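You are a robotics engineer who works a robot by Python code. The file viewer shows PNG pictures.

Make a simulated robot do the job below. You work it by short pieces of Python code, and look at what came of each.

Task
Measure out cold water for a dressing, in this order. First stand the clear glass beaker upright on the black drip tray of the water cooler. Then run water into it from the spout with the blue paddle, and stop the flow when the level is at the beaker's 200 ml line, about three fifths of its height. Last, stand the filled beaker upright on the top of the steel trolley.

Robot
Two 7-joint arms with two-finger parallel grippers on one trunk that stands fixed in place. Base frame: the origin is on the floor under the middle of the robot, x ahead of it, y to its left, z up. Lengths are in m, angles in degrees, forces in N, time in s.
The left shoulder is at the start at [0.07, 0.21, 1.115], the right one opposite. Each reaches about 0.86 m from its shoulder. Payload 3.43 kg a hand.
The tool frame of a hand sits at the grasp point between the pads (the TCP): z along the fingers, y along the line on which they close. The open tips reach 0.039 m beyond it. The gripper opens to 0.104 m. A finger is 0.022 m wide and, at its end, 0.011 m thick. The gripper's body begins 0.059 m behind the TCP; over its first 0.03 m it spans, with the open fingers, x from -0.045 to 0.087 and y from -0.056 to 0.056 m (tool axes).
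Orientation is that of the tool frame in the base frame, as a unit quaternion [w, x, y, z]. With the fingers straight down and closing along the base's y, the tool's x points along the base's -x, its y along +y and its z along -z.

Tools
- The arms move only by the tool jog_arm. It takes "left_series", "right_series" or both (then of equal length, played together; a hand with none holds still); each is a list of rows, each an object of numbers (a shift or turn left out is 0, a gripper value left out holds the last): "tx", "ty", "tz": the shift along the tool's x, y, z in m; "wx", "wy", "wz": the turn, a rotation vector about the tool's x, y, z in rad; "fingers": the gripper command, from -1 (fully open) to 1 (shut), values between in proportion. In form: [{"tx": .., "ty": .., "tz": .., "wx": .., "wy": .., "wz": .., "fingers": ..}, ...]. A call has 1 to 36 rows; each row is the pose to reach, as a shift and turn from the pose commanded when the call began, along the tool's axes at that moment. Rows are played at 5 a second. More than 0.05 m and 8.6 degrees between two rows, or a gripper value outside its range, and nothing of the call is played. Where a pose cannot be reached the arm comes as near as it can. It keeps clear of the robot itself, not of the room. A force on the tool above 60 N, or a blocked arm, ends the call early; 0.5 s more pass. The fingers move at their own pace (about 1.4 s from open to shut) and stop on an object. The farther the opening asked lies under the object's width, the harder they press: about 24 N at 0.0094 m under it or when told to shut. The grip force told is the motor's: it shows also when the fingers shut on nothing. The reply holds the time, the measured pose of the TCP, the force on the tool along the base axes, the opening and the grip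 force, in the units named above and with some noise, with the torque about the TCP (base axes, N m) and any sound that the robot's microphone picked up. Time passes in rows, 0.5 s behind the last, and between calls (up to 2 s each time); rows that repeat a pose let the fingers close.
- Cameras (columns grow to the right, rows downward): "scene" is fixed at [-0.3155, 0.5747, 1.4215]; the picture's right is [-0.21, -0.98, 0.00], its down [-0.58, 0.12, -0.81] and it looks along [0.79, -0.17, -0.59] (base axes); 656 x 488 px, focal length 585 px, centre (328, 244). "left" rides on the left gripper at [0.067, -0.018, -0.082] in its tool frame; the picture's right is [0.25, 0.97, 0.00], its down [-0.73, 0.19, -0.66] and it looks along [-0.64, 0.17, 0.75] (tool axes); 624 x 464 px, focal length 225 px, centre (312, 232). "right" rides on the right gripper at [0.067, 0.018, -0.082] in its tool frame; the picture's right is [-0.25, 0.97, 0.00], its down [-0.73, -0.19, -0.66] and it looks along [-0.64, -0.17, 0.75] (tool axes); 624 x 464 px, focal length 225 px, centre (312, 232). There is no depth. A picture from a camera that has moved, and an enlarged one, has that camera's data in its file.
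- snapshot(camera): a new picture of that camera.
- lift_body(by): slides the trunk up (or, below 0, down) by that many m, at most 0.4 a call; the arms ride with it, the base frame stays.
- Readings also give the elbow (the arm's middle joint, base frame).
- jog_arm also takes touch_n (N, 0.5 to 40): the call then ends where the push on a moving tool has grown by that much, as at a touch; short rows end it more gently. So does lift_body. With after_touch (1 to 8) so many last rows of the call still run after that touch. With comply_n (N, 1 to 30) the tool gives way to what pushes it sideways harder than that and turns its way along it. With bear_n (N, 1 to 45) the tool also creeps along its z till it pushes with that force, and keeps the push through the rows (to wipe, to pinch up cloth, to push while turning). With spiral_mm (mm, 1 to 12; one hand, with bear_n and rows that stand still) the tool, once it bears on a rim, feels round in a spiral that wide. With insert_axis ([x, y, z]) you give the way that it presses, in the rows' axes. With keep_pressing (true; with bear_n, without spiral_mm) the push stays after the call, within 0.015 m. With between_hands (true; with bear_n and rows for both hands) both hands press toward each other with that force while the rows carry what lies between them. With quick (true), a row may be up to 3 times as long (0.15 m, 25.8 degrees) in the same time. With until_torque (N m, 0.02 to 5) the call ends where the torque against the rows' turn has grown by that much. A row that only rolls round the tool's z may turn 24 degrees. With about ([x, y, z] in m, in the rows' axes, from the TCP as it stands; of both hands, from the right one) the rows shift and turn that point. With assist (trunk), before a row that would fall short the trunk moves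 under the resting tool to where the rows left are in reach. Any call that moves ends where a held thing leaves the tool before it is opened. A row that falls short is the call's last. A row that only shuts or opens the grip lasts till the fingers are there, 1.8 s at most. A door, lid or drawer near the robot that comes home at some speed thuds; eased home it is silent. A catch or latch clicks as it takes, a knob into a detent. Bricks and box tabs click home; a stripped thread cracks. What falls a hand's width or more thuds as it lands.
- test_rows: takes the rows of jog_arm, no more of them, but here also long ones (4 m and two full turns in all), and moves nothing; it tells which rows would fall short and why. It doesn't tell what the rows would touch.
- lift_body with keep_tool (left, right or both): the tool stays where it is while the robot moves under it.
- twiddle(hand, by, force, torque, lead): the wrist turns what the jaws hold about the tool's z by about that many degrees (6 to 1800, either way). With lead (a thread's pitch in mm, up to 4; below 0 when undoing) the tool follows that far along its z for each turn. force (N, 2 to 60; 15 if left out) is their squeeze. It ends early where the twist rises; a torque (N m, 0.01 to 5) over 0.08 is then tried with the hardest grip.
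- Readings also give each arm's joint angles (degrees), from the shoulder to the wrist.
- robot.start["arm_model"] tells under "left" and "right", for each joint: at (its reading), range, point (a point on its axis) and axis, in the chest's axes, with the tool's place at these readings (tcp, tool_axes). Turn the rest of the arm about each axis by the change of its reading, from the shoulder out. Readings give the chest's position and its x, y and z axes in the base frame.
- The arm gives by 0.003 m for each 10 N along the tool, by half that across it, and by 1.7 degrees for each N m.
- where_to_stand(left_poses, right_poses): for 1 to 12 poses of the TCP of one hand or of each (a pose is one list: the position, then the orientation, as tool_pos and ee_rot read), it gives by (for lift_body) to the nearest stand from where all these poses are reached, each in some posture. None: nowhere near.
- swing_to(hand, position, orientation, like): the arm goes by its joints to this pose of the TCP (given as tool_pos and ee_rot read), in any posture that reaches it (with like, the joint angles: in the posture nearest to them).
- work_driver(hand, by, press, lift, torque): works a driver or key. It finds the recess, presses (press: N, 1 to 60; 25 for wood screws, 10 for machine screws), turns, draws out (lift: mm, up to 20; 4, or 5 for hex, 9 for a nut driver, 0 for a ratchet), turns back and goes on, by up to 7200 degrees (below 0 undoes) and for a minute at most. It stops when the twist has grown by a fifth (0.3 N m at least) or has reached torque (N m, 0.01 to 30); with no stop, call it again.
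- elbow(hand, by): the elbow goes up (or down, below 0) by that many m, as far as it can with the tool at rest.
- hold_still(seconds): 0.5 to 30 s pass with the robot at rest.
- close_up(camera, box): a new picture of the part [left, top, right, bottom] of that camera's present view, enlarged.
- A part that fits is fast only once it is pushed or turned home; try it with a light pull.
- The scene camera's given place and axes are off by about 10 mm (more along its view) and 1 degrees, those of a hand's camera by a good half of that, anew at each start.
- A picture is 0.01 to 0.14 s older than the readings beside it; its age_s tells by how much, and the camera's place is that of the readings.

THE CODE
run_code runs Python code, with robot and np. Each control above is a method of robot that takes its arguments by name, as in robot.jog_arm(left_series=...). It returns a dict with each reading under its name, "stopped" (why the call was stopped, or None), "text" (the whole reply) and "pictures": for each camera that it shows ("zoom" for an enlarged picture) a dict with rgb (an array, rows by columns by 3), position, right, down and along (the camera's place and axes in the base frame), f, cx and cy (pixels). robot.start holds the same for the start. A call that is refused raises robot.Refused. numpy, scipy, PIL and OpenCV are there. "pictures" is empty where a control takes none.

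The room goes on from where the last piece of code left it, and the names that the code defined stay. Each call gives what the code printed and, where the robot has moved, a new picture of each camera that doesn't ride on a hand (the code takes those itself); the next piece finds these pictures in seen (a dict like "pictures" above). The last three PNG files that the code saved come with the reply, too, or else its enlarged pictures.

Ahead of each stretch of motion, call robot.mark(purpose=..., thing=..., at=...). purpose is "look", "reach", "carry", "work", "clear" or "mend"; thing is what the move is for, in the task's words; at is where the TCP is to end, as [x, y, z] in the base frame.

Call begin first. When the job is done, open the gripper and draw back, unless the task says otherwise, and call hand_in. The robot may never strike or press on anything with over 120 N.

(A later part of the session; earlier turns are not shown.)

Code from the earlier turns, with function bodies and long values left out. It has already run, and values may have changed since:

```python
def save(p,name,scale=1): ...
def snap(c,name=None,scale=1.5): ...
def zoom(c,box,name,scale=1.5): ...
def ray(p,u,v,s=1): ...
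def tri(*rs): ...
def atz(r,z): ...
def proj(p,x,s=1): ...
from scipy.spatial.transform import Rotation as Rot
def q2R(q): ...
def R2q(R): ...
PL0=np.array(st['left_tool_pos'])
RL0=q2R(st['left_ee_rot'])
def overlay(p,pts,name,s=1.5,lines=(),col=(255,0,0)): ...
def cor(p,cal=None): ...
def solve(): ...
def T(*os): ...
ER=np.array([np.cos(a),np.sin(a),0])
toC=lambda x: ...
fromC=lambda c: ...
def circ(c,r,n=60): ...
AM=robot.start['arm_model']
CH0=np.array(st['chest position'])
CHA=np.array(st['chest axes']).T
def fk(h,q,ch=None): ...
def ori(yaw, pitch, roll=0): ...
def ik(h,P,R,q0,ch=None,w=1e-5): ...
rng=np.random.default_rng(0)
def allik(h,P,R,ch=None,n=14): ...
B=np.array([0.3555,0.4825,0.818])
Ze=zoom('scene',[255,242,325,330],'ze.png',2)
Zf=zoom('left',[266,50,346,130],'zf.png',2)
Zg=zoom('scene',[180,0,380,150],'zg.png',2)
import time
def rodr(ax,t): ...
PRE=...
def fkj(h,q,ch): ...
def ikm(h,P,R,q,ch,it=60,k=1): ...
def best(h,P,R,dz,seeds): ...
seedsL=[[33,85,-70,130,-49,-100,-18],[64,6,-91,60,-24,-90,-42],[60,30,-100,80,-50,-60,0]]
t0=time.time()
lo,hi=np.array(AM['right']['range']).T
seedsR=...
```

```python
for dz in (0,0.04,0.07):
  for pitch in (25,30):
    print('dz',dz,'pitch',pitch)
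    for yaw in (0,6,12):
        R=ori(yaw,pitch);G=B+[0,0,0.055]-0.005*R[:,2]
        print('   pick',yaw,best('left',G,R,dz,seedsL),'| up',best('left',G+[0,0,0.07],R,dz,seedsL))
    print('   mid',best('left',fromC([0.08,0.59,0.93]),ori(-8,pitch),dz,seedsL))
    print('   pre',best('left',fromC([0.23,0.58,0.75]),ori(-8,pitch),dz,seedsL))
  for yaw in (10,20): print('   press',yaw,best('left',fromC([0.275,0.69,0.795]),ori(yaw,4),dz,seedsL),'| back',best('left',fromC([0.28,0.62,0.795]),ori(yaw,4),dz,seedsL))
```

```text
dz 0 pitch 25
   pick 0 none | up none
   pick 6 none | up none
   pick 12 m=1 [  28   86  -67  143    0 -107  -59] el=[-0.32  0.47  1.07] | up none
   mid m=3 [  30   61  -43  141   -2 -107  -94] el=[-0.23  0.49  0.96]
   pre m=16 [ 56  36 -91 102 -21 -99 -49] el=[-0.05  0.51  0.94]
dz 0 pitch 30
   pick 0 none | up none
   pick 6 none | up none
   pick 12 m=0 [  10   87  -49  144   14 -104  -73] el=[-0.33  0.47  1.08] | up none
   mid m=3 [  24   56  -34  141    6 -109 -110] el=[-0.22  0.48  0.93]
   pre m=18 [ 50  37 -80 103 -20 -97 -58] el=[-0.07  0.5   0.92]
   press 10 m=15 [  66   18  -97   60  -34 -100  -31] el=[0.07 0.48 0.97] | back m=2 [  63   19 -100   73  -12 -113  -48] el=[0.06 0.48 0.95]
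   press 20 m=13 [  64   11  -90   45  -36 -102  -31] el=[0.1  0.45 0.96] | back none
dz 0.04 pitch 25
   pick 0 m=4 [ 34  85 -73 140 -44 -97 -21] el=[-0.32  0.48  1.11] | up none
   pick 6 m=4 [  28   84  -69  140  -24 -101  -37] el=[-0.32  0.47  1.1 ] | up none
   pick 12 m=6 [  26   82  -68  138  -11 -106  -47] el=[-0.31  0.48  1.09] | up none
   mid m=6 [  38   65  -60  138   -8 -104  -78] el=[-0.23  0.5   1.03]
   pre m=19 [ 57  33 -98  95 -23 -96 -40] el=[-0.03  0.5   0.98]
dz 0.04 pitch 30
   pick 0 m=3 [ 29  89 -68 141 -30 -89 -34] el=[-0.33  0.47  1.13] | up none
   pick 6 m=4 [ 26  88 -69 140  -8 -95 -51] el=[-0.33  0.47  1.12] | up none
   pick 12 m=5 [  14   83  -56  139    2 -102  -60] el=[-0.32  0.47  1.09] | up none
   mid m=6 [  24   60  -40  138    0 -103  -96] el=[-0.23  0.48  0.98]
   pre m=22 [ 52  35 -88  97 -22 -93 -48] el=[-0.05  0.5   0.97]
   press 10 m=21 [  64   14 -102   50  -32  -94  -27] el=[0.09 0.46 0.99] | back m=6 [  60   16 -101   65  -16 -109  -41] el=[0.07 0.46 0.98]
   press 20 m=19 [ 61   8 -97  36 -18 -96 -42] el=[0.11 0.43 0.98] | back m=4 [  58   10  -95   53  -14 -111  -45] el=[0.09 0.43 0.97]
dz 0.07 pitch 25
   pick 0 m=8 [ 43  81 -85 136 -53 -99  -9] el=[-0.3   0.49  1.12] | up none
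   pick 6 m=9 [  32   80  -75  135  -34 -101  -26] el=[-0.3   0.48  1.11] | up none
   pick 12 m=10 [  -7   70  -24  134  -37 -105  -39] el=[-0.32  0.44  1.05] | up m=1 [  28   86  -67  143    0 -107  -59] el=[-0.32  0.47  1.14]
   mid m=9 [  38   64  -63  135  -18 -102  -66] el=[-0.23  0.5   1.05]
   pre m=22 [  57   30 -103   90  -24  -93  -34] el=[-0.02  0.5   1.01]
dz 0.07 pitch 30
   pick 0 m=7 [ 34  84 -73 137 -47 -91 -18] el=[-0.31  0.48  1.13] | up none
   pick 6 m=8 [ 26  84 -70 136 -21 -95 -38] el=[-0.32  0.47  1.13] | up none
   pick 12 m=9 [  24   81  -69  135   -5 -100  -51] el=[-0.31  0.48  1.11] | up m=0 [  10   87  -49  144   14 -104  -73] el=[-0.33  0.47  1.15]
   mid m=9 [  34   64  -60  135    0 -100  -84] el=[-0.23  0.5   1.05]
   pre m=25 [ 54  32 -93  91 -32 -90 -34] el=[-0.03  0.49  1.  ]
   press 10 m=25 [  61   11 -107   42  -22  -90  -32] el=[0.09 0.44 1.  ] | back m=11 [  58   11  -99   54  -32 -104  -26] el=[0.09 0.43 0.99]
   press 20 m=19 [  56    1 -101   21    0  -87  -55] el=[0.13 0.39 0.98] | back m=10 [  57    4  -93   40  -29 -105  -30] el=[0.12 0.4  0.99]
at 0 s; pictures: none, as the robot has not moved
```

```python
from scipy.interpolate import PchipInterpolator
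def fcmd(w): return float(np.clip(1-w/0.052,-1,1))
def path(keys,ease=True):
    # keys: (row, r, n, z, yaw, pitch, roll)
    K=np.array(keys,float);N=int(K[-1,0]);f=PchipInterpolator(K[:,0],K[:,1:])
    return [(fromC(v[:3]),ori(*v[3:6])) for v in f(np.arange(1,N+1))]
def rows_of(poses,P0,R0,fing=None):
    out=[]
    for i,(P,R) in enumerate(poses):
        t=R0.T@(P-P0);w=Rot.from_matrix(R0.T@R).as_rotvec()
        d=dict(zip(('tx','ty','tz','wx','wy','wz'),map(float,np.r_[t,w])))
        if fing is not None:
            f=fing[i] if hasattr(fing,'__len__') else fing
            if f is not None: d['fingers']=float(f)
        out.append(d)
    return out
def steps(poses,P0,R0):
    ps=[(P0,R0)]+poses
    return np.array([(np.linalg.norm(b[0]-a[0]),np.degrees(Rot.from_matrix(a[1].T@b[1]).magnitude())) for a,b in zip(ps,ps[1:])])
def box(x,y,z,s=0.005):
    g=np.meshgrid(*[np.linspace(a,b,max(2,int(abs(b-a)/s)+1)) for a,b in(x,y,z)]);return np.stack([k.ravel() for k in g],1)
def handpts(w=0.104,tip=0.039):
    return {'fing':np.vstack([box((-.011,.011),(s*w/2,s*(w/2+.016)),(-.05,tip)) for s in(1,-1)]),'body':box((-.045,.035),(-.056,.056),(-.14,-.059)),'cam':box((.04,.095),(-.04,.005),(-.115,-.068))}
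def cyl(X,c,r=0.037,h=0.096):
    d=np.hypot(*(X[:,:2]-c[:2]).T)-r;dz=np.maximum(X[:,2]-c[2]-h,c[2]-X[:,2])
    return (np.hypot(np.maximum(d,0),np.maximum(dz,0))+np.minimum(np.maximum(d,dz),0)).min()
def sim(poses,q,dz,Bc=None,hp=None):
    for i,(P,R) in enumerate(poses):
        q,e,m,pts=ikm('left',P,R,q,CH0+[0,0,dz],it=20)
        cl={k:round(float(cyl(v@R.T+P,Bc)),3) for k,v in (hp or handpts()).items()} if Bc is not None else ''
        print(i+1,toC(P).round(3),f'e={e:.3f} m={m:.0f}',q.round().astype(int),toC(pts[3]).round(2),cl)
    return q
PITCH=27;YAW=5
G=B+[0,0,0.052]-0.006*ori(YAW,0)[:,2];Gc=toC(G);print(Gc,toC(B))
s=toC(PL0)
roll0=np.degrees(Rot.from_matrix(ori(YAW,90).T@RL0).as_rotvec()[2]);print(roll0)
keys=[(0,*s,YAW,90,roll0),(2,s[0],s[1]-.002,s[2]-.010,YAW,87.5,roll0*0.95),(11,-0.083,0.575,1.065,YAW,62,roll0*0.48),(20,-0.082,0.548,0.965,YAW,41,roll0*0.03),(22,-0.082,0.548,0.955,YAW,39,0)]
P1=path(keys);print(steps(P1,PL0,RL0).max(0))
q=ikm('left',PL0,RL0,AM['left']['at'],CH0+[0,0,0.14],k=0)[0]
q=sim(P1,q,0.14,B)
P2=path([(0,-0.082,0.548,0.955,YAW,39,0),(5,-0.083,0.562,0.902,YAW,30,0),(9,Gc[0],Gc[1]-.002,Gc[2]+.002,YAW,PITCH,0),(10,*Gc,YAW,PITCH,0)])
q=sim(P2,q,0.14,B)
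```

```text
[-0.0862  0.587   0.87  ] [-0.0867  0.593   0.818 ]
-129.81448690087922
[0.01337039 8.32106379]
1 [-0.084  0.607  1.147] e=0.000 m=16 [ -8 131  -4 110 -62  32 117] [-0.24  0.43  1.48] {'fing': 0.193, 'body': 0.291, 'cam': 0.3}
2 [-0.084  0.606  1.142] e=0.000 m=16 [ -7 131  -4 112 -61  30 115] [-0.25  0.43  1.48] {'fing': 0.186, 'body': 0.284, 'cam': 0.293}
3 [-0.084  0.604  1.135] e=0.000 m=17 [ -7 130  -4 114 -61  27 112] [-0.25  0.43  1.48] {'fing': 0.178, 'body': 0.276, 'cam': 0.285}
4 [-0.084  0.601  1.128] e=0.000 m=18 [ -6 129  -4 117 -60  22 109] [-0.26  0.43  1.47] {'fing': 0.169, 'body': 0.266, 'cam': 0.276}
5 [-0.084  0.598  1.12 ] e=0.000 m=19 [ -5 128  -5 121 -60  18 105] [-0.26  0.43  1.47] {'fing': 0.158, 'body': 0.256, 'cam': 0.266}
6 [-0.084  0.594  1.112] e=0.000 m=19 [ -4 128  -5 124 -59  12 101] [-0.26  0.43  1.47] {'fing': 0.146, 'body': 0.245, 'cam': 0.256}
7 [-0.083  0.59   1.103] e=0.000 m=16 [ -4 127  -6 128 -59   7  96] [-0.26  0.43  1.46] {'fing': 0.134, 'body': 0.233, 'cam': 0.245}
8 [-0.083  0.586  1.094] e=0.000 m=12 [ -5 127  -6 132 -59   0  92] [-0.26  0.44  1.46] {'fing': 0.122, 'body': 0.221, 'cam': 0.235}
9 [-0.083  0.582  1.084] e=0.000 m=9 [ -7 127  -6 135 -58  -6  87] [-0.26  0.44  1.46] {'fing': 0.111, 'body': 0.209, 'cam': 0.226}
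10 [-0.083  0.578  1.075] e=0.000 m=6 [-10 127  -6 138 -58 -12  83] [-0.25  0.45  1.46] {'fing': 0.099, 'body': 0.197, 'cam': 0.217}
11 [-0.083  0.575  1.065] e=0.000 m=3 [-13 128  -6 141 -57 -19  80] [-0.24  0.45  1.46] {'fing': 0.089, 'body': 0.185, 'cam': 0.208}
12 [-0.083  0.572  1.055] e=0.000 m=1 [-18 129  -5 143 -57 -25  77] [-0.23  0.46  1.45] {'fing': 0.079, 'body': 0.173, 'cam': 0.2}
13 [-0.083  0.568  1.043] e=0.010 m=0 [-24 130  -4 144 -56 -33  74] [-0.21  0.48  1.45] {'fing': 0.07, 'body': 0.161, 'cam': 0.19}
14 [-0.083  0.564  1.03 ] e=0.025 m=0 [-31 132  -2 144 -57 -40  73] [-0.18  0.49  1.44] {'fing': 0.061, 'body': 0.149, 'cam': 0.181}
15 [-0.082  0.56   1.018] e=0.037 m=0 [-40 136  -1 144 -59 -48  74] [-0.14  0.51  1.43] {'fing': 0.053, 'body': 0.138, 'cam': 0.172}
16 [-0.082  0.556  1.005] e=0.044 m=0 [-51 142   1 144 -62 -56  80] [-0.09  0.52  1.41] {'fing': 0.044, 'body': 0.128, 'cam': 0.162}
17 [-0.082  0.553  0.993] e=0.051 m=0 [-64 147   2 144 -75 -62  99] [-0.03  0.53  1.36] {'fing': 0.037, 'body': 0.119, 'cam': 0.153}
18 [-0.082  0.55   0.982] e=0.085 m=0 [-66 147 -42 144  54 -75  -7] [-0.05  0.54  1.35] {'fing': 0.032, 'body': 0.111, 'cam': 0.145}
19 [-0.082  0.549  0.972] e=0.027 m=0 [-57 104  -7 144  41 -91 -68] [-0.28  0.5   1.27] {'fing': 0.027, 'body': 0.104, 'cam': 0.137}
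20 [-0.082  0.548  0.965] e=0.017 m=0 [-59 105  -3 144  31 -92 -61] [-0.28  0.51  1.27] {'fing': 0.024, 'body': 0.099, 'cam': 0.13}
21 [-0.082  0.548  0.959] e=0.010 m=0 [-62 107  -3 144  26 -93 -55] [-0.26  0.51  1.28] {'fing': 0.022, 'body': 0.094, 'cam': 0.125}
22 [-0.082  0.548  0.955] e=0.005 m=0 [-64 110  -2 144  22 -93 -51] [-0.25  0.52  1.28] {'fing': 0.02, 'body': 0.091, 'cam': 0.12}
1 [-0.082  0.55   0.943] e=0.029 m=0 [-66 116   0 143  16 -95 -38] [-0.21  0.53  1.29] {'fing': 0.017, 'body': 0.082, 'cam': 0.108}
2 [-0.082  0.552  0.932] e=0.069 m=0 [-66 120   0 141  13 -97 -29] [-0.19  0.54  1.3 ] {'fing': 0.014, 'body': 0.073, 'cam': 0.097}
3 [-0.082  0.555  0.921] e=0.102 m=0 [-66 124   1 139  11 -99 -23] [-0.17  0.54  1.31] {'fing': 0.014, 'body': 0.064, 'cam': 0.086}
4 [-0.083  0.558  0.911] e=0.129 m=0 [ -66  126    1  138   10 -101  -19] [-0.16  0.54  1.31] {'fing': 0.014, 'body': 0.056, 'cam': 0.075}
5 [-0.083  0.562  0.902] e=0.151 m=0 [ -66  127    1  137    9 -102  -16] [-0.15  0.55  1.31] {'fing': 0.014, 'body': 0.048, 'cam': 0.066}
6 [-0.084  0.567  0.893] e=0.170 m=0 [ -66  128    2  135    8 -103  -14] [-0.14  0.55  1.32] {'fing': 0.014, 'body': 0.039, 'cam': 0.055}
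7 [-0.085  0.574  0.884] e=0.185 m=0 [ -66  129    2  133    7 -103  -12] [-0.14  0.55  1.32] {'fing': 0.015, 'body': 0.029, 'cam': 0.044}
8 [-0.086  0.581  0.877] e=0.197 m=0 [ -66  129    2  132    7 -103  -11] [-0.14  0.55  1.32] {'fing': 0.015, 'body': 0.02, 'cam': 0.034}
9 [-0.086  0.585  0.872] e=0.203 m=0 [ -66  129    2  131    7 -102  -10] [-0.14  0.55  1.32] {'fing': 0.015, 'body': 0.014, 'cam': 0.028}
10 [-0.086  0.587  0.87 ] e=0.205 m=0 [ -66  129    2  130    7 -102  -10] [-0.14  0.55  1.32] {'fing': 0.015, 'body': 0.011, 'cam': 0.025}
at 0 s; pictures: none, as the robot has not moved
```

```python
PRE1=(-0.087,0.592,0.975,YAW,55,0)
keys=[(0,*s,YAW,90,roll0),(2,s[0],s[1],s[2]-.010,YAW,89,roll0*0.94),(11,-0.085,0.608,1.06,YAW,75,roll0*0.44),(18,-0.087,0.596,0.988,YAW,58,roll0*0.045),(20,*PRE1)]
P1=path(keys);print(steps(P1,PL0,RL0).max(0))
q=ikm('left',PL0,RL0,AM['left']['at'],CH0+[0,0,0.14],k=0)[0]
q=sim(P1,q,0.14,B)
P2=path([(0,*PRE1),(6,-0.0855,0.578,0.908,YAW,38,0),(11,Gc[0],Gc[1]-.002,Gc[2]+.003,YAW,PITCH+.5,0),(12,*Gc,YAW,PITCH,0)])
q=sim(P2,q,0.14,B)
# same motion relative to the trunk, tried without moving
sh=[(PL0-[0,0,0.14*k/3],RL0) for k in (1,2,3)]+[(P-[0,0,0.14],R) for P,R in P1+P2]+[(G+[0,0,0.04-0.14],ori(YAW,PITCH))]
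print(robot.test_rows(left_series=rows_of(sh,PL0,RL0))['text'])
```

```text
[0.01131312 8.8647305 ]
1 [-0.084  0.608  1.147] e=0.000 m=16 [ -8 131  -4 109 -62  33 116] [-0.24  0.43  1.48] {'fing': 0.194, 'body': 0.292, 'cam': 0.301}
2 [-0.084  0.608  1.142] e=0.000 m=16 [ -8 131  -4 110 -61  32 113] [-0.24  0.43  1.48] {'fing': 0.188, 'body': 0.286, 'cam': 0.295}
3 [-0.084  0.608  1.135] e=0.000 m=17 [ -8 130  -4 111 -60  30 108] [-0.24  0.44  1.48] {'fing': 0.18, 'body': 0.278, 'cam': 0.287}
4 [-0.084  0.608  1.127] e=0.000 m=17 [ -8 130  -4 112 -60  28 103] [-0.25  0.44  1.47] {'fing': 0.171, 'body': 0.269, 'cam': 0.279}
5 [-0.084  0.608  1.119] e=0.000 m=18 [ -8 129  -5 114 -59  25  97] [-0.25  0.44  1.47] {'fing': 0.161, 'body': 0.259, 'cam': 0.269}
6 [-0.084  0.608  1.11 ] e=0.000 m=19 [ -9 128  -5 116 -59  21  91] [-0.25  0.44  1.46] {'fing': 0.15, 'body': 0.249, 'cam': 0.259}
7 [-0.084  0.608  1.1  ] e=0.000 m=20 [ -9 127  -5 117 -58  18  85] [-0.25  0.44  1.46] {'fing': 0.139, 'body': 0.237, 'cam': 0.249}
8 [-0.084  0.608  1.09 ] e=0.000 m=21 [ -9 126  -5 119 -58  14  78] [-0.26  0.45  1.45] {'fing': 0.127, 'body': 0.225, 'cam': 0.238}
9 [-0.085  0.608  1.08 ] e=0.000 m=22 [-10 125  -6 121 -57  10  71] [-0.26  0.45  1.45] {'fing': 0.115, 'body': 0.213, 'cam': 0.228}
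10 [-0.085  0.608  1.07 ] e=0.000 m=21 [-11 124  -6 123 -56   6  65] [-0.26  0.45  1.44] {'fing': 0.103, 'body': 0.2, 'cam': 0.218}
11 [-0.085  0.608  1.06 ] e=0.000 m=20 [-12 124  -6 124 -56   2  58] [-0.26  0.46  1.44] {'fing': 0.092, 'body': 0.187, 'cam': 0.209}
12 [-0.085  0.608  1.05 ] e=0.000 m=18 [-13 123  -6 126 -55  -3  52] [-0.26  0.46  1.43] {'fing': 0.082, 'body': 0.175, 'cam': 0.2}
13 [-0.086  0.606  1.039] e=0.000 m=16 [-15 122  -6 128 -55  -8  45] [-0.26  0.47  1.43] {'fing': 0.071, 'body': 0.161, 'cam': 0.191}
14 [-0.086  0.605  1.028] e=0.000 m=14 [-17 122  -6 130 -54 -14  39] [-0.25  0.47  1.42] {'fing': 0.062, 'body': 0.148, 'cam': 0.182}
15 [-0.086  0.603  1.017] e=0.000 m=12 [-20 121  -6 132 -54 -20  33] [-0.25  0.48  1.41] {'fing': 0.054, 'body': 0.136, 'cam': 0.173}
16 [-0.087  0.6    1.006] e=0.000 m=11 [-24 121  -5 133 -53 -26  28] [-0.24  0.49  1.41] {'fing': 0.047, 'body': 0.124, 'cam': 0.165}
17 [-0.087  0.598  0.996] e=0.000 m=9 [-28 121  -4 135 -53 -32  23] [-0.23  0.49  1.4 ] {'fing': 0.04, 'body': 0.114, 'cam': 0.158}
18 [-0.087  0.596  0.988] e=0.000 m=9 [-32 121  -2 135 -53 -37  21] [-0.22  0.5   1.39] {'fing': 0.035, 'body': 0.104, 'cam': 0.151}
19 [-0.087  0.594  0.981] e=0.000 m=8 [-36 122  -1 136 -52 -41  20] [-0.21  0.51  1.39] {'fing': 0.032, 'body': 0.097, 'cam': 0.145}
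20 [-0.087  0.592  0.975] e=0.000 m=7 [-40 123   0 137 -52 -44  20] [-0.2   0.51  1.38] {'fing': 0.028, 'body': 0.09, 'cam': 0.14}
1 [-0.087  0.588  0.962] e=0.000 m=7 [-48 126   2 137 -53 -52  26] [-0.18  0.53  1.37] {'fing': 0.019, 'body': 0.078, 'cam': 0.126}
2 [-0.086  0.584  0.95 ] e=0.000 m=6 [-57 131   4 138 -54 -58  36] [-0.14  0.54  1.36] {'fing': 0.015, 'body': 0.067, 'cam': 0.113}
3 [-0.086  0.582  0.938] e=0.007 m=0 [-66 139   4 137 -60 -64  52] [-0.08  0.54  1.34] {'fing': 0.015, 'body': 0.058, 'cam': 0.1}
4 [-0.086  0.58   0.927] e=0.108 m=0 [-66 147   2 138 -77 -69  86] [-0.03  0.54  1.35] {'fing': 0.015, 'body': 0.051, 'cam': 0.089}
5 [-0.086  0.578  0.917] e=0.113 m=0 [-66 141 -26 137  67 -83 -48] [-0.06  0.54  1.35] {'fing': 0.015, 'body': 0.044, 'cam': 0.078}
6 [-0.086  0.578  0.908] e=0.075 m=0 [-66 115   1 135  26 -87 -46] [-0.22  0.53  1.29] {'fing': 0.015, 'body': 0.038, 'cam': 0.068}
7 [-0.086  0.578  0.9  ] e=0.101 m=0 [-66 120   2 134  16 -90 -31] [-0.19  0.54  1.3 ] {'fing': 0.015, 'body': 0.032, 'cam': 0.058}
8 [-0.086  0.58   0.891] e=0.132 m=0 [-66 123   2 133  11 -94 -22] [-0.17  0.54  1.31] {'fing': 0.015, 'body': 0.027, 'cam': 0.049}
9 [-0.086  0.581  0.884] e=0.160 m=0 [-66 126   2 132   9 -97 -16] [-0.15  0.55  1.31] {'fing': 0.015, 'body': 0.022, 'cam': 0.041}
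10 [-0.086  0.583  0.878] e=0.183 m=0 [ -66  128    2  131    7 -100  -13] [-0.14  0.55  1.32] {'fing': 0.015, 'body': 0.018, 'cam': 0.034}
11 [-0.086  0.585  0.873] e=0.198 m=0 [ -66  129    2  131    7 -101  -11] [-0.14  0.55  1.32] {'fing': 0.015, 'body': 0.015, 'cam': 0.029}
12 [-0.086  0.587  0.87 ] e=0.205 m=0 [ -66  129    2  130    7 -102  -10] [-0.14  0.55  1.32] {'fing': 0.015, 'body': 0.011, 'cam': 0.025}
left hand would fall short: row 27, 28, 29, 30, 31, 32, 33, 34, 35, 36 (row 27: joint 1, 2 at its end (1 is at the shoulder); short by 0.011 m and 3.0 degrees; another posture of the arm reaches the last pose; with assist the robot looks for a place from which the rows are in reach)
at 0 s; pictures: scene
```

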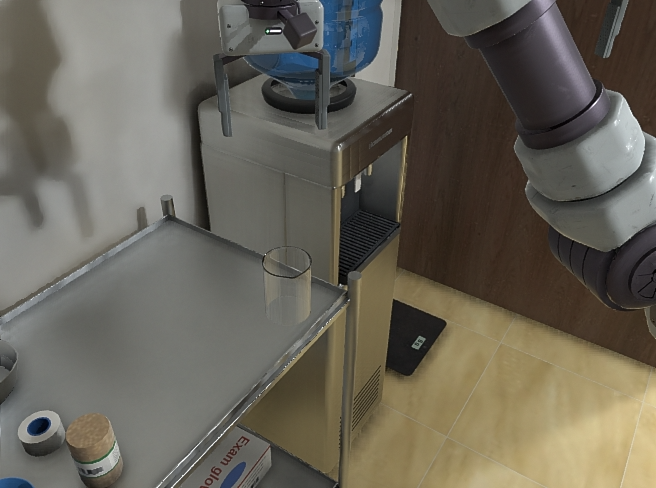

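```python
DZ=0.14;ch=CH0+[0,0,DZ]
qg=ikm('left',G,ori(YAW,PITCH),[50,68,-105,122,-45,-100,0],ch)[0];print(qg.round())
PRE1=(-0.084,0.565,0.975,YAW,45,0)
P2=path([(0,*PRE1),(6,-0.085,0.572,0.908,YAW,33,0),(11,Gc[0],Gc[1]-.002,Gc[2]+.003,YAW,PITCH+.3,0),(12,*Gc,YAW,PITCH,0)])
qp=sim(P2[::-1]+[(fromC(PRE1[:3]),ori(*PRE1[3:]))],qg,DZ,B)
q0=ikm('left',PL0,RL0,AM['left']['at'],ch,k=0)[0];print(q0.round())
for t in np.linspace(0,1,11):
    P,R,pts,_=fkj('left',q0+(qp-q0)*t,ch)
    print(round(t,1),toC(P).round(3),toC(R[:,2]).round(2),toC(pts[3]).round(2),{k:round(float(cyl(v@R.T+P,B)),3) for k,v in handpts().items()})
```

```text
[  50.   71. -103.  123.  -47. -100.   -2.]
1 [-0.086  0.587  0.87 ] e=0.000 m=15 [  50   71 -103  123  -47 -100   -2] [-0.25  0.5   1.16] {'fing': 0.015, 'body': 0.011, 'cam': 0.025}
2 [-0.086  0.585  0.873] e=0.000 m=15 [  49   72 -102  124  -46 -100   -4] [-0.26  0.5   1.16] {'fing': 0.015, 'body': 0.015, 'cam': 0.029}
3 [-0.086  0.582  0.878] e=0.000 m=16 [  48   73 -100  126  -45  -99   -6] [-0.26  0.5   1.16] {'fing': 0.015, 'body': 0.019, 'cam': 0.034}
4 [-0.086  0.58   0.884] e=0.000 m=16 [ 46  74 -97 128 -42 -99 -10] [-0.27  0.5   1.16] {'fing': 0.015, 'body': 0.024, 'cam': 0.041}
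5 [-0.086  0.577  0.891] e=0.000 m=14 [ 44  76 -94 130 -39 -97 -15] [-0.28  0.49  1.17] {'fing': 0.015, 'body': 0.03, 'cam': 0.05}
6 [-0.085  0.574  0.9  ] e=0.000 m=12 [ 42  78 -91 132 -34 -96 -20] [-0.29  0.49  1.18] {'fing': 0.015, 'body': 0.036, 'cam': 0.058}
7 [-0.085  0.572  0.908] e=0.000 m=10 [ 40  80 -88 134 -28 -95 -27] [-0.3   0.48  1.18] {'fing': 0.015, 'body': 0.042, 'cam': 0.067}
8 [-0.085  0.57   0.917] e=0.000 m=8 [ 37  82 -85 136 -20 -93 -36] [-0.31  0.48  1.19] {'fing': 0.015, 'body': 0.049, 'cam': 0.077}
9 [-0.085  0.569  0.927] e=0.000 m=6 [ 34  85 -83 138  -8 -91 -47] [-0.32  0.47  1.2 ] {'fing': 0.015, 'body': 0.056, 'cam': 0.087}
10 [-0.084  0.568  0.938] e=0.000 m=5 [ 31  86 -82 139   7 -90 -61] [-0.32  0.47  1.21] {'fing': 0.015, 'body': 0.065, 'cam': 0.099}
11 [-0.084  0.566  0.95 ] e=0.000 m=3 [ 28  87 -81 141  25 -90 -77] [-0.33  0.47  1.22] {'fing': 0.015, 'body': 0.074, 'cam': 0.111}
12 [-0.084  0.566  0.962] e=0.000 m=1 [ 26  87 -80 143  42 -91 -94] [-0.33  0.47  1.21] {'fing': 0.02, 'body': 0.084, 'cam': 0.124}
13 [-0.084  0.565  0.975] e=0.008 m=0 [  24   86  -78  144   57  -93 -109] [-0.33  0.47  1.21] {'fing': 0.03, 'body': 0.096, 'cam': 0.138}
[ -9. 129.   1. 108. -68.  33. 118.]
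0.0 [-0.084  0.608  1.152] [-0. -0. -1.] [-0.25  0.44  1.47] {'fing': 0.199, 'body': 0.296, 'cam': 0.306}
0.1 [-0.077  0.636  1.113] [ 0.11  0.15 -0.98] [-0.27  0.44  1.45] {'fing': 0.152, 'body': 0.246, 'cam': 0.251}
0.2 [-0.06   0.656  1.084] [ 0.24  0.29 -0.93] [-0.29  0.44  1.42] {'fing': 0.111, 'body': 0.2, 'cam': 0.205}
0.3 [-0.039  0.667  1.065] [ 0.37  0.41 -0.83] [-0.31  0.45  1.4 ] {'fing': 0.082, 'body': 0.164, 'cam': 0.177}
0.4 [-0.019  0.672  1.056] [ 0.46  0.53 -0.71] [-0.32  0.45  1.37] {'fing': 0.081, 'body': 0.144, 'cam': 0.162}
0.5 [-0.007  0.672  1.054] [ 0.5   0.65 -0.58] [-0.33  0.45  1.34] {'fing': 0.089, 'body': 0.12, 'cam': 0.158}
0.6 [-0.006  0.668  1.053] [ 0.46  0.75 -0.47] [-0.34  0.45  1.32] {'fing': 0.091, 'body': 0.104, 'cam': 0.159}
0.7 [-0.018  0.659  1.047] [ 0.36  0.83 -0.42] [-0.34  0.46  1.29] {'fing': 0.086, 'body': 0.093, 'cam': 0.161}
0.8 [-0.038  0.642  1.032] [ 0.22  0.86 -0.45] [-0.34  0.46  1.26] {'fing': 0.07, 'body': 0.083, 'cam': 0.159}
0.9 [-0.063  0.613  1.006] [ 0.07  0.83 -0.55] [-0.33  0.46  1.23] {'fing': 0.048, 'body': 0.079, 'cam': 0.151}
1.0 [-0.088  0.57   0.974] [-0.08  0.71 -0.7 ] [-0.33  0.47  1.21] {'fing': 0.027, 'body': 0.091, 'cam': 0.136}
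at 0 s; pictures: none, as the robot has not moved
```

```python
DZ=0.16;ch=CH0+[0,0,DZ]
qg=ikm('left',G,ori(YAW,PITCH),[50,68,-105,122,-45,-100,0],ch)[0];print(qg.round())
PRE1=(-0.086,0.598,0.982,YAW,46,0)
P2=path([(0,*PRE1),(6,-0.086,0.586,0.908,YAW,33,0),(11,Gc[0],Gc[1],Gc[2]+.003,YAW,PITCH+.3,0),(12,*Gc,YAW,PITCH,0)])
qp=sim(P2[::-1]+[(fromC(PRE1[:3]),ori(*PRE1[3:]))],qg,DZ,B)
q0=ikm('left',PL0,RL0,AM['left']['at'],ch,k=0)[0];print(q0.round())
qp=ikm('left',fromC(PRE1[:3]),ori(*PRE1[3:]),[45,85,-90,134,-35,-80,-15],ch,k=0)[0];print(qp.round())
for t in np.linspace(0,1,11):
    P,R,pts,_=fkj('left',q0+(qp-q0)*t,ch)
    print(round(t,1),toC(P).round(3),toC(R[:,2]).round(2),toC(pts[3]).round(2),{k:round(float(cyl(v@R.T+P,B)),3) for k,v in handpts().items()})
```

```text
[  52.   68. -108.  120.  -49. -100.    3.]
1 [-0.086  0.587  0.87 ] e=0.000 m=15 [  52   68 -108  120  -49 -100    3] [-0.23  0.51  1.17] {'fing': 0.015, 'body': 0.011, 'cam': 0.025}
2 [-0.086  0.587  0.873] e=0.000 m=16 [  52   68 -107  120  -48  -99    2] [-0.24  0.51  1.17] {'fing': 0.015, 'body': 0.013, 'cam': 0.028}
3 [-0.086  0.587  0.878] e=0.000 m=16 [  51   69 -106  121  -48  -99    1] [-0.24  0.51  1.17] {'fing': 0.015, 'body': 0.015, 'cam': 0.033}
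4 [-0.086  0.587  0.884] e=0.000 m=18 [  51   71 -104  123  -47  -97   -2] [-0.25  0.51  1.18] {'fing': 0.015, 'body': 0.018, 'cam': 0.039}
5 [-0.086  0.586  0.891] e=0.000 m=19 [  50   73 -101  125  -45  -96   -5] [-0.26  0.5   1.18] {'fing': 0.015, 'body': 0.021, 'cam': 0.047}
6 [-0.086  0.586  0.899] e=0.000 m=17 [ 48  75 -98 127 -43 -94 -10] [-0.27  0.5   1.19] {'fing': 0.015, 'body': 0.026, 'cam': 0.055}
7 [-0.086  0.586  0.908] e=0.000 m=15 [ 46  77 -94 129 -38 -92 -17] [-0.28  0.49  1.2 ] {'fing': 0.015, 'body': 0.031, 'cam': 0.065}
8 [-0.086  0.586  0.918] e=0.000 m=14 [ 43  80 -89 130 -30 -90 -26] [-0.3   0.49  1.21] {'fing': 0.015, 'body': 0.036, 'cam': 0.075}
9 [-0.086  0.588  0.928] e=0.000 m=12 [ 38  83 -86 132 -14 -87 -42] [-0.31  0.48  1.22] {'fing': 0.015, 'body': 0.042, 'cam': 0.087}
10 [-0.086  0.59   0.94 ] e=0.000 m=10 [ 31  85 -84 134  15 -85 -68] [-0.32  0.47  1.23] {'fing': 0.016, 'body': 0.049, 'cam': 0.1}
11 [-0.086  0.592  0.953] e=0.000 m=9 [  25   84  -81  135   49  -86 -100] [-0.32  0.47  1.21] {'fing': 0.019, 'body': 0.058, 'cam': 0.114}
12 [-0.086  0.595  0.967] e=0.000 m=7 [  15   80  -69  137   71  -89 -125] [-0.32  0.47  1.19] {'fing': 0.026, 'body': 0.07, 'cam': 0.129}
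13 [-0.086  0.598  0.982] e=0.000 m=7 [  -5   75  -40  137   75  -94 -141] [-0.33  0.45  1.16] {'fing': 0.038, 'body': 0.085, 'cam': 0.145}
[-10. 127.   1. 109. -67.  30. 119.]
[  21.   79.  -72.  138.   84.  -94. -140.]
0.0 [-0.084  0.608  1.152] [-0. -0. -1.] [-0.25  0.45  1.48] {'fing': 0.199, 'body': 0.296, 'cam': 0.306}
0.1 [-0.06   0.639  1.117] [ 0.17  0.16 -0.97] [-0.27  0.45  1.45] {'fing': 0.156, 'body': 0.247, 'cam': 0.247}
0.2 [-0.028  0.662  1.097] [ 0.36  0.3  -0.88] [-0.29  0.45  1.43] {'fing': 0.123, 'body': 0.204, 'cam': 0.202}
0.3 [0.002 0.678 1.092] [ 0.51  0.44 -0.74] [-0.31  0.46  1.4 ] {'fing': 0.121, 'body': 0.179, 'cam': 0.19}
0.4 [0.023 0.689 1.1  ] [ 0.6   0.58 -0.55] [-0.32  0.46  1.37] {'fing': 0.147, 'body': 0.174, 'cam': 0.195}
0.5 [0.028 0.697 1.111] [ 0.59  0.71 -0.38] [-0.33  0.46  1.34] {'fing': 0.159, 'body': 0.164, 'cam': 0.206}
0.6 [0.015 0.7   1.116] [ 0.5   0.83 -0.27] [-0.33  0.46  1.31] {'fing': 0.161, 'body': 0.154, 'cam': 0.214}
0.7 [-0.011  0.696  1.106] [ 0.34  0.91 -0.24] [-0.33  0.46  1.28] {'fing': 0.153, 'body': 0.139, 'cam': 0.212}
0.8 [-0.042  0.681  1.078] [ 0.16  0.93 -0.33] [-0.33  0.47  1.25] {'fing': 0.131, 'body': 0.12, 'cam': 0.2}
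0.9 [-0.069  0.649  1.034] [ 0.02  0.86 -0.51] [-0.32  0.47  1.22] {'fing': 0.091, 'body': 0.099, 'cam': 0.178}
1.0 [-0.086  0.598  0.982] [-0.06  0.69 -0.72] [-0.31  0.47  1.19] {'fing': 0.038, 'body': 0.085, 'cam': 0.145}
at 0 s; pictures: none, as the robot has not moved
```

```python
PRE1=(-0.086,0.590,0.965,YAW,PITCH,0)
P2=path([(0,*PRE1),(1,-0.086,0.590,0.960,YAW,PITCH,0),(6,-0.086,0.585,0.890,YAW,PITCH,0),(8,Gc[0],Gc[1],Gc[2]+.003,YAW,PITCH,0),(9,*Gc,YAW,PITCH,0)])
qp=sim(P2[::-1]+[(fromC(PRE1[:3]),ori(*PRE1[3:]))],qg,DZ,B)
qp=ikm('left',fromC(PRE1[:3]),ori(*PRE1[3:]),[42,80,-85,135,-32,-100,-25],ch,k=0)[0];print(qp.round())
for t in np.linspace(0,1,11):
    P,R,pts,_=fkj('left',q0+(qp-q0)*t,ch)
    print(round(t,1),toC(P).round(3),toC(R[:,2]).round(2),toC(pts[3]).round(2),{k:round(float(cyl(v@R.T+P,B)),3) for k,v in handpts().items()})
```

```text
1 [-0.086  0.587  0.87 ] e=0.000 m=15 [  52   68 -108  120  -49 -100    3] [-0.23  0.51  1.17] {'fing': 0.015, 'body': 0.011, 'cam': 0.025}
2 [-0.086  0.587  0.873] e=0.000 m=15 [  51   68 -107  120  -48 -100    2] [-0.24  0.51  1.17] {'fing': 0.015, 'body': 0.013, 'cam': 0.028}
3 [-0.086  0.586  0.88 ] e=0.000 m=15 [  51   69 -106  122  -47 -100    0] [-0.24  0.51  1.17] {'fing': 0.015, 'body': 0.017, 'cam': 0.035}
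4 [-0.086  0.585  0.89 ] e=0.000 m=15 [  50   71 -103  124  -46 -100   -3] [-0.25  0.5   1.18] {'fing': 0.015, 'body': 0.022, 'cam': 0.045}
5 [-0.086  0.586  0.903] e=0.000 m=15 [  49   73 -100  126  -44 -100   -7] [-0.26  0.5   1.18] {'fing': 0.015, 'body': 0.028, 'cam': 0.057}
6 [-0.086  0.587  0.919] e=0.000 m=15 [  47   75  -97  129  -42 -100  -11] [-0.27  0.5   1.19] {'fing': 0.015, 'body': 0.034, 'cam': 0.072}
7 [-0.086  0.588  0.936] e=0.000 m=13 [ 46  78 -93 131 -39 -99 -17] [-0.28  0.49  1.2 ] {'fing': 0.015, 'body': 0.04, 'cam': 0.089}
8 [-0.086  0.59   0.95 ] e=0.000 m=11 [ 45  80 -90 133 -35 -98 -22] [-0.29  0.49  1.21] {'fing': 0.022, 'body': 0.046, 'cam': 0.103}
9 [-0.086  0.59   0.96 ] e=0.000 m=9 [ 43  81 -87 135 -33 -98 -26] [-0.3   0.48  1.21] {'fing': 0.028, 'body': 0.051, 'cam': 0.113}
10 [-0.086  0.59   0.965] e=0.000 m=8 [ 42  82 -85 136 -31 -98 -27] [-0.3   0.48  1.22] {'fing': 0.032, 'body': 0.054, 'cam': 0.118}
[ 42.  82. -85. 136. -31. -98. -27.]
0.0 [-0.084  0.608  1.152] [-0. -0. -1.] [-0.25  0.45  1.48] {'fing': 0.199, 'body': 0.296, 'cam': 0.306}
0.1 [-0.116  0.631  1.118] [-0.01  0.13 -0.99] [-0.28  0.45  1.46] {'fing': 0.157, 'body': 0.254, 'cam': 0.265}
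0.2 [-0.139  0.646  1.085] [-0.01  0.26 -0.97] [-0.3   0.44  1.43] {'fing': 0.116, 'body': 0.214, 'cam': 0.228}
0.3 [-0.154  0.656  1.053] [-0.02  0.37 -0.93] [-0.32  0.44  1.4 ] {'fing': 0.079, 'body': 0.174, 'cam': 0.198}
0.4 [-0.159  0.659  1.023] [-0.02  0.47 -0.88] [-0.33  0.45  1.38] {'fing': 0.057, 'body': 0.132, 'cam': 0.173}
0.5 [-0.156  0.657  0.998] [-0.02  0.56 -0.83] [-0.34  0.45  1.35] {'fing': 0.054, 'body': 0.095, 'cam': 0.152}
0.6 [-0.147  0.65   0.978] [-0.03  0.65 -0.76] [-0.34  0.45  1.32] {'fing': 0.053, 'body': 0.068, 'cam': 0.134}
0.7 [-0.133  0.64   0.964] [-0.03  0.72 -0.69] [-0.34  0.46  1.29] {'fing': 0.045, 'body': 0.052, 'cam': 0.119}
0.8 [-0.117  0.626  0.957] [-0.04  0.78 -0.62] [-0.33  0.47  1.26] {'fing': 0.037, 'body': 0.043, 'cam': 0.109}
0.9 [-0.1    0.609  0.958] [-0.06  0.84 -0.54] [-0.32  0.47  1.24] {'fing': 0.03, 'body': 0.043, 'cam': 0.109}
1.0 [-0.086  0.59   0.965] [-0.08  0.89 -0.45] [-0.3   0.48  1.22] {'fing': 0.032, 'body': 0.054, 'cam': 0.118}
at 0 s; pictures: none, as the robot has not moved
```

```python
PRE1=(-0.086,0.592,0.974,YAW,PITCH,0)
robot.mark(purpose='reach',thing='clear glass beaker',at=[float(v) for v in G])
r=robot.lift_body(by=0.16,keep_tool='left');print(r['text'])
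ch=np.array(r['chest position']);q0=np.array(r['left_joint angles'])
qp=ikm('left',fromC(PRE1[:3]),ori(*PRE1[3:]),[44,82,-87,136,-33,-98,-25],ch,k=0)[0];print(qp.round())
for t in np.linspace(0,1,11):
    P,R,pts,_=fkj('left',q0+(qp-q0)*t,ch)
    print(round(t,1),toC(P).round(3),toC(R[:,2]).round(2),toC(pts[3]).round(2),{k:round(float(cyl(v@R.T+P,B)),3) for k,v in handpts().items()})
```

```text
t: 3.1
left_tool_pos: [0.3678, 0.4925, 1.151]
left_ee_rot: [-0.001, -0.001, 1.0, -0.001]
left_force: [-0.2, -0.8, 0.0]
left_wrist_torque: [0.01, 0.02, 0.0]
left_grip_width: 0.104
left_grasp_force: 0.1
left_joint angles: [-8.7, 127.3, -0.6, 110.1, -65.5, 30.5, 119.6]
left_elbow: [0.1323, 0.4917, 1.4814]
right_tool_pos: [0.4424, 0.0666, 1.3543]
right_ee_rot: [-0.002, 0.001, 1.0, -0.001]
right_force: [0.7, 0.6, 0.2]
right_wrist_torque: [0.02, 0.01, -0.02]
right_grip_width: 0.1043
right_grasp_force: 0.0
right_joint angles: [149.9, -14.1, -119.5, 64.8, -84.0, 70.4, 155.8]
right_elbow: [0.2527, -0.0954, 1.5563]
trunk travel left (down, up): [-0.769, 0.171]
chest position: [0.0042, 0.0037, 1.274]
chest axes: [[1.0, 0.0, -0.0029], [0.0, 1.0, -0.0026], [0.0029, 0.0026, 1.0]]
[ 44.  83. -87. 137. -28. -98. -31.]
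0.0 [-0.084  0.605  1.153] [ 0.  0. -1.] [-0.25  0.44  1.48] {'fing': 0.201, 'body': 0.298, 'cam': 0.307}
0.1 [-0.114  0.628  1.121] [ 0.01  0.14 -0.99] [-0.28  0.44  1.46] {'fing': 0.16, 'body': 0.257, 'cam': 0.267}
0.2 [-0.136  0.645  1.089] [ 0.01  0.26 -0.96] [-0.3   0.44  1.44] {'fing': 0.119, 'body': 0.217, 'cam': 0.23}
0.3 [-0.148  0.654  1.058] [ 0.01  0.38 -0.93] [-0.32  0.44  1.41] {'fing': 0.083, 'body': 0.178, 'cam': 0.2}
0.4 [-0.152  0.658  1.029] [ 0.01  0.48 -0.88] [-0.34  0.44  1.38] {'fing': 0.057, 'body': 0.137, 'cam': 0.175}
0.5 [-0.149  0.657  1.005] [ 0.01  0.57 -0.82] [-0.34  0.45  1.35] {'fing': 0.05, 'body': 0.101, 'cam': 0.154}
0.6 [-0.14   0.651  0.986] [ 0.01  0.66 -0.75] [-0.35  0.45  1.32] {'fing': 0.05, 'body': 0.073, 'cam': 0.137}
0.7 [-0.126  0.641  0.973] [-0.    0.73 -0.68] [-0.34  0.46  1.29] {'fing': 0.043, 'body': 0.056, 'cam': 0.123}
0.8 [-0.112  0.627  0.967] [-0.02  0.79 -0.61] [-0.34  0.46  1.27] {'fing': 0.036, 'body': 0.049, 'cam': 0.115}
0.9 [-0.098  0.61   0.967] [-0.05  0.84 -0.53] [-0.32  0.47  1.24] {'fing': 0.033, 'body': 0.05, 'cam': 0.117}
1.0 [-0.086  0.592  0.974] [-0.08  0.89 -0.45] [-0.31  0.48  1.22] {'fing': 0.039, 'body': 0.06, 'cam': 0.127}
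at 3 s; pictures: scene
```

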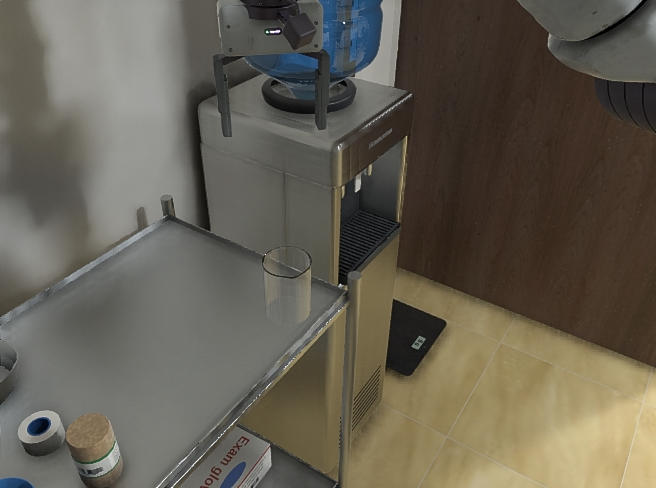

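```python
def snap(c,name=None,scale=2):
    r=robot.snapshot(camera=c); p=r['pictures'][c]; p['cam']=c
    if name: save(p,name,scale)
    return p
def zoom(c,box,name=None,scale=2):
    r=robot.close_up(camera=c,box=[int(b) for b in box]); p=r['pictures']['zoom']; p['cam']=c
    if name: save(p,name,scale)
    return p
def show(r):
    global LAST;LAST=r
    R=q2R(r['left_ee_rot']);z=toC(R[:,2])
    print('t',r['t'],'stopped',r['stopped'],'C',toC(r['left_tool_pos']),'yaw %.1f pitch %.1f roll %.1f'%(np.degrees(np.arctan2(-z[0],z[1])),np.degrees(-np.arcsin(z[2])),np.degrees(-np.arcsin(R[2,1]))),'F',toC(r['left_force']).round(2),'tq',r['left_wrist_torque'],'w',r['left_grip_width'],r['left_grasp_force'],'q',r['left_joint angles'],'el',toC(r['left_elbow']),'chest',r['chest position'])
    for l in r['text'].split('\n'):
        if not l.startswith(('left_','right_','t:','chest','trunk')): print('  >',l)
robot.mark(purpose='reach',thing='clear glass beaker',at=[float(v) for v in G])
r=robot.swing_to(hand='left',position=[float(v) for v in fromC(PRE1[:3])],orientation=R2q(ori(*PRE1[3:])),like=[float(v) for v in qp]);show(r)
L1=snap('left');overlay(cor(L1),[],'l1.png',2,[circ(B,0.0337),circ(B+[0,0,0.096],0.035)])
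```

```text
t 7.1 stopped None C [-0.0871  0.5934  0.9738] yaw 4.8 pitch 27.0 roll -0.3 F [ 0.35 -0.78 -0.1 ] tq [-0.02, 0.01, -0.01] w 0.104 0.0 q [39.0, 83.4, -81.7, 137.3, -28.7, -98.1, -30.5] el [-0.3066  0.4827  1.2242] chest [0.0038, 0.0036, 1.2742]
at 7 s; pictures: scene, l1.png
```

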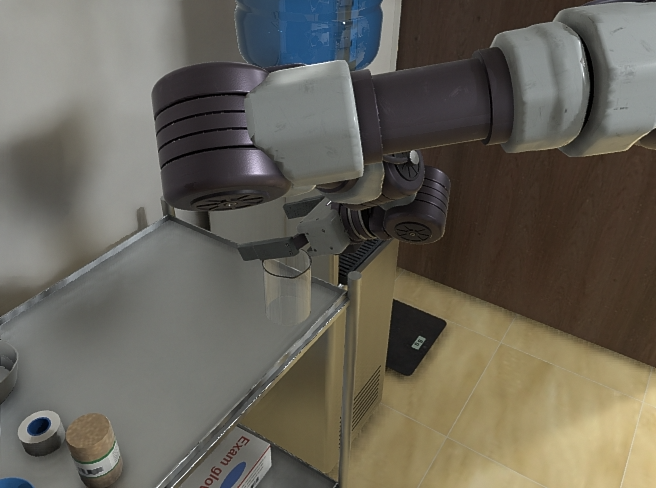

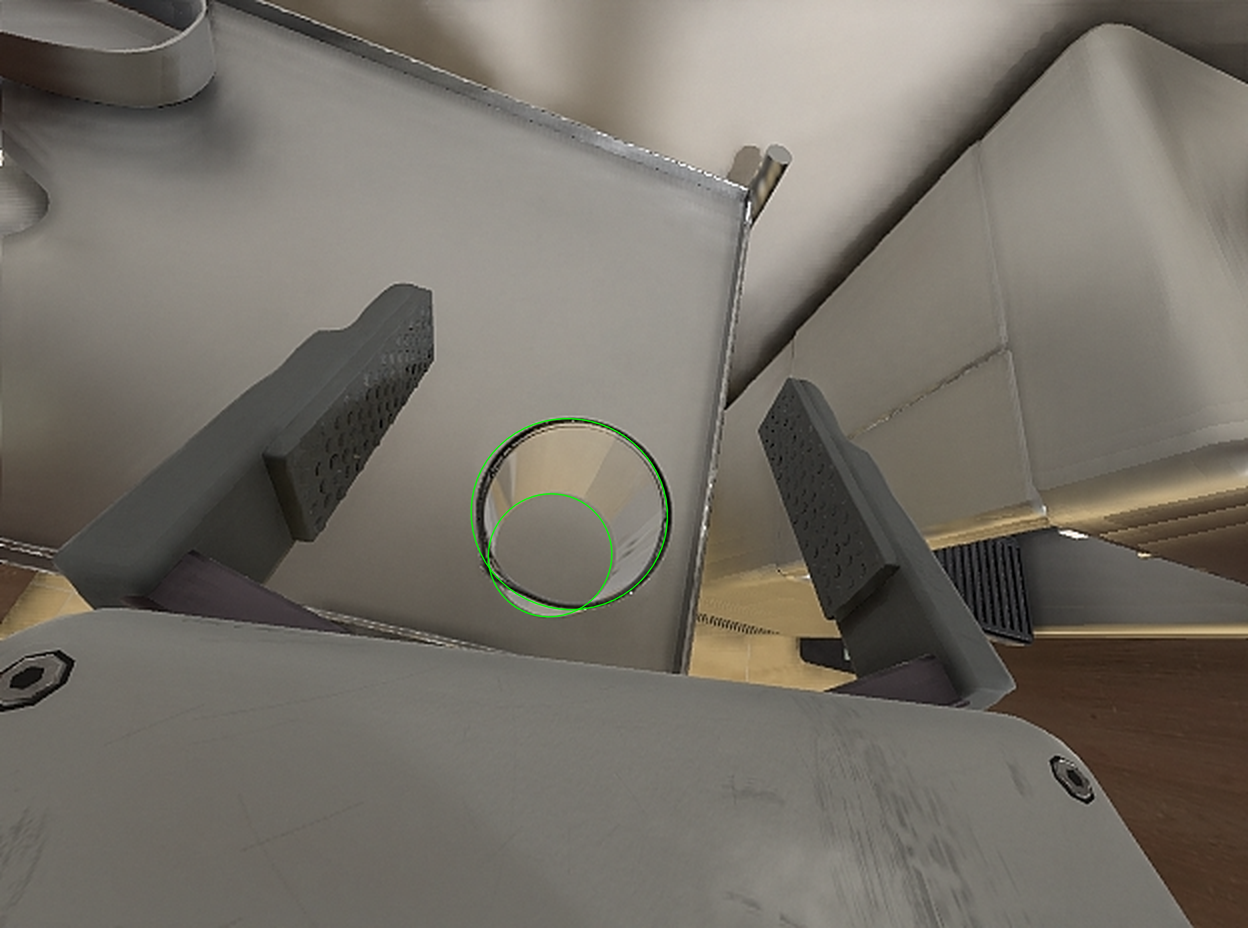

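```python
L1z=zoom('left',[200,190,370,320]); L1w=zoom('left',[330,40,624,330])
B=B+0.0012*ER
G=B+[0,0,0.052]-0.006*ori(YAW,0)[:,2];Gc=toC(G)
CMD=(np.array(LAST['left_tool_pos']),q2R(LAST['left_ee_rot']))
def go(poses,fing=None,test=True,**kw):
    global CMD
    rows=rows_of(poses,*CMD,fing)
    if test:
        t=robot.test_rows(left_series=rows)['text']
        if 'short' in t and 'would fall short' in t: print(t);raise RuntimeError('short')
    r=robot.jog_arm(left_series=rows,**kw);show(r)
    CMD=poses[-1] if not r['stopped'] else (np.array(r['left_tool_pos']),q2R(r['left_ee_rot']))
    return r
c=toC(CMD[0])
P2=path([(0,*c,YAW,PITCH,0),(1,c[0],c[1],c[2]-.007,YAW,PITCH,0),(6,Gc[0],0.586,0.890,YAW,PITCH,0),(8,Gc[0],Gc[1],Gc[2]+.002,YAW,PITCH,0),(9,*Gc,YAW,PITCH,0)])
P2+= [P2[-1]]
fg=[-1]*6+[fcmd(.097),fcmd(.088),fcmd(.080),fcmd(0.057)]
print(robot.test_rows(left_series=rows_of(P2,*CMD,fg))['text'])
robot.mark(purpose='reach',thing='clear glass beaker',at=[float(v) for v in G])
r=go(P2,fg)
L2=snap('left');overlay(cor(L2),[],'l2.png',2,[circ(B,0.0337),circ(B+[0,0,0.096],0.035)])
L2z=zoom('left',[170,40,450,300],'l2z.png')
```

```text
every row is in reach
t 10.0 stopped None C [-0.0854  0.5881  0.8694] yaw 5.2 pitch 26.9 roll 0.3 F [-0.49  1.06 -0.2 ] tq [-0.01, 0.01, 0.04] w 0.0686 23.7 q [41.5, 67.8, -94.4, 119.8, -54.7, -101.3, 3.5] el [-0.2438  0.4989  1.1517] chest [0.0041, 0.0035, 1.2741]
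  > left joints allow a turn about the tool's z of: [180.0, -170.0]
at 10 s; pictures: scene, l2.png, l2z.png
```

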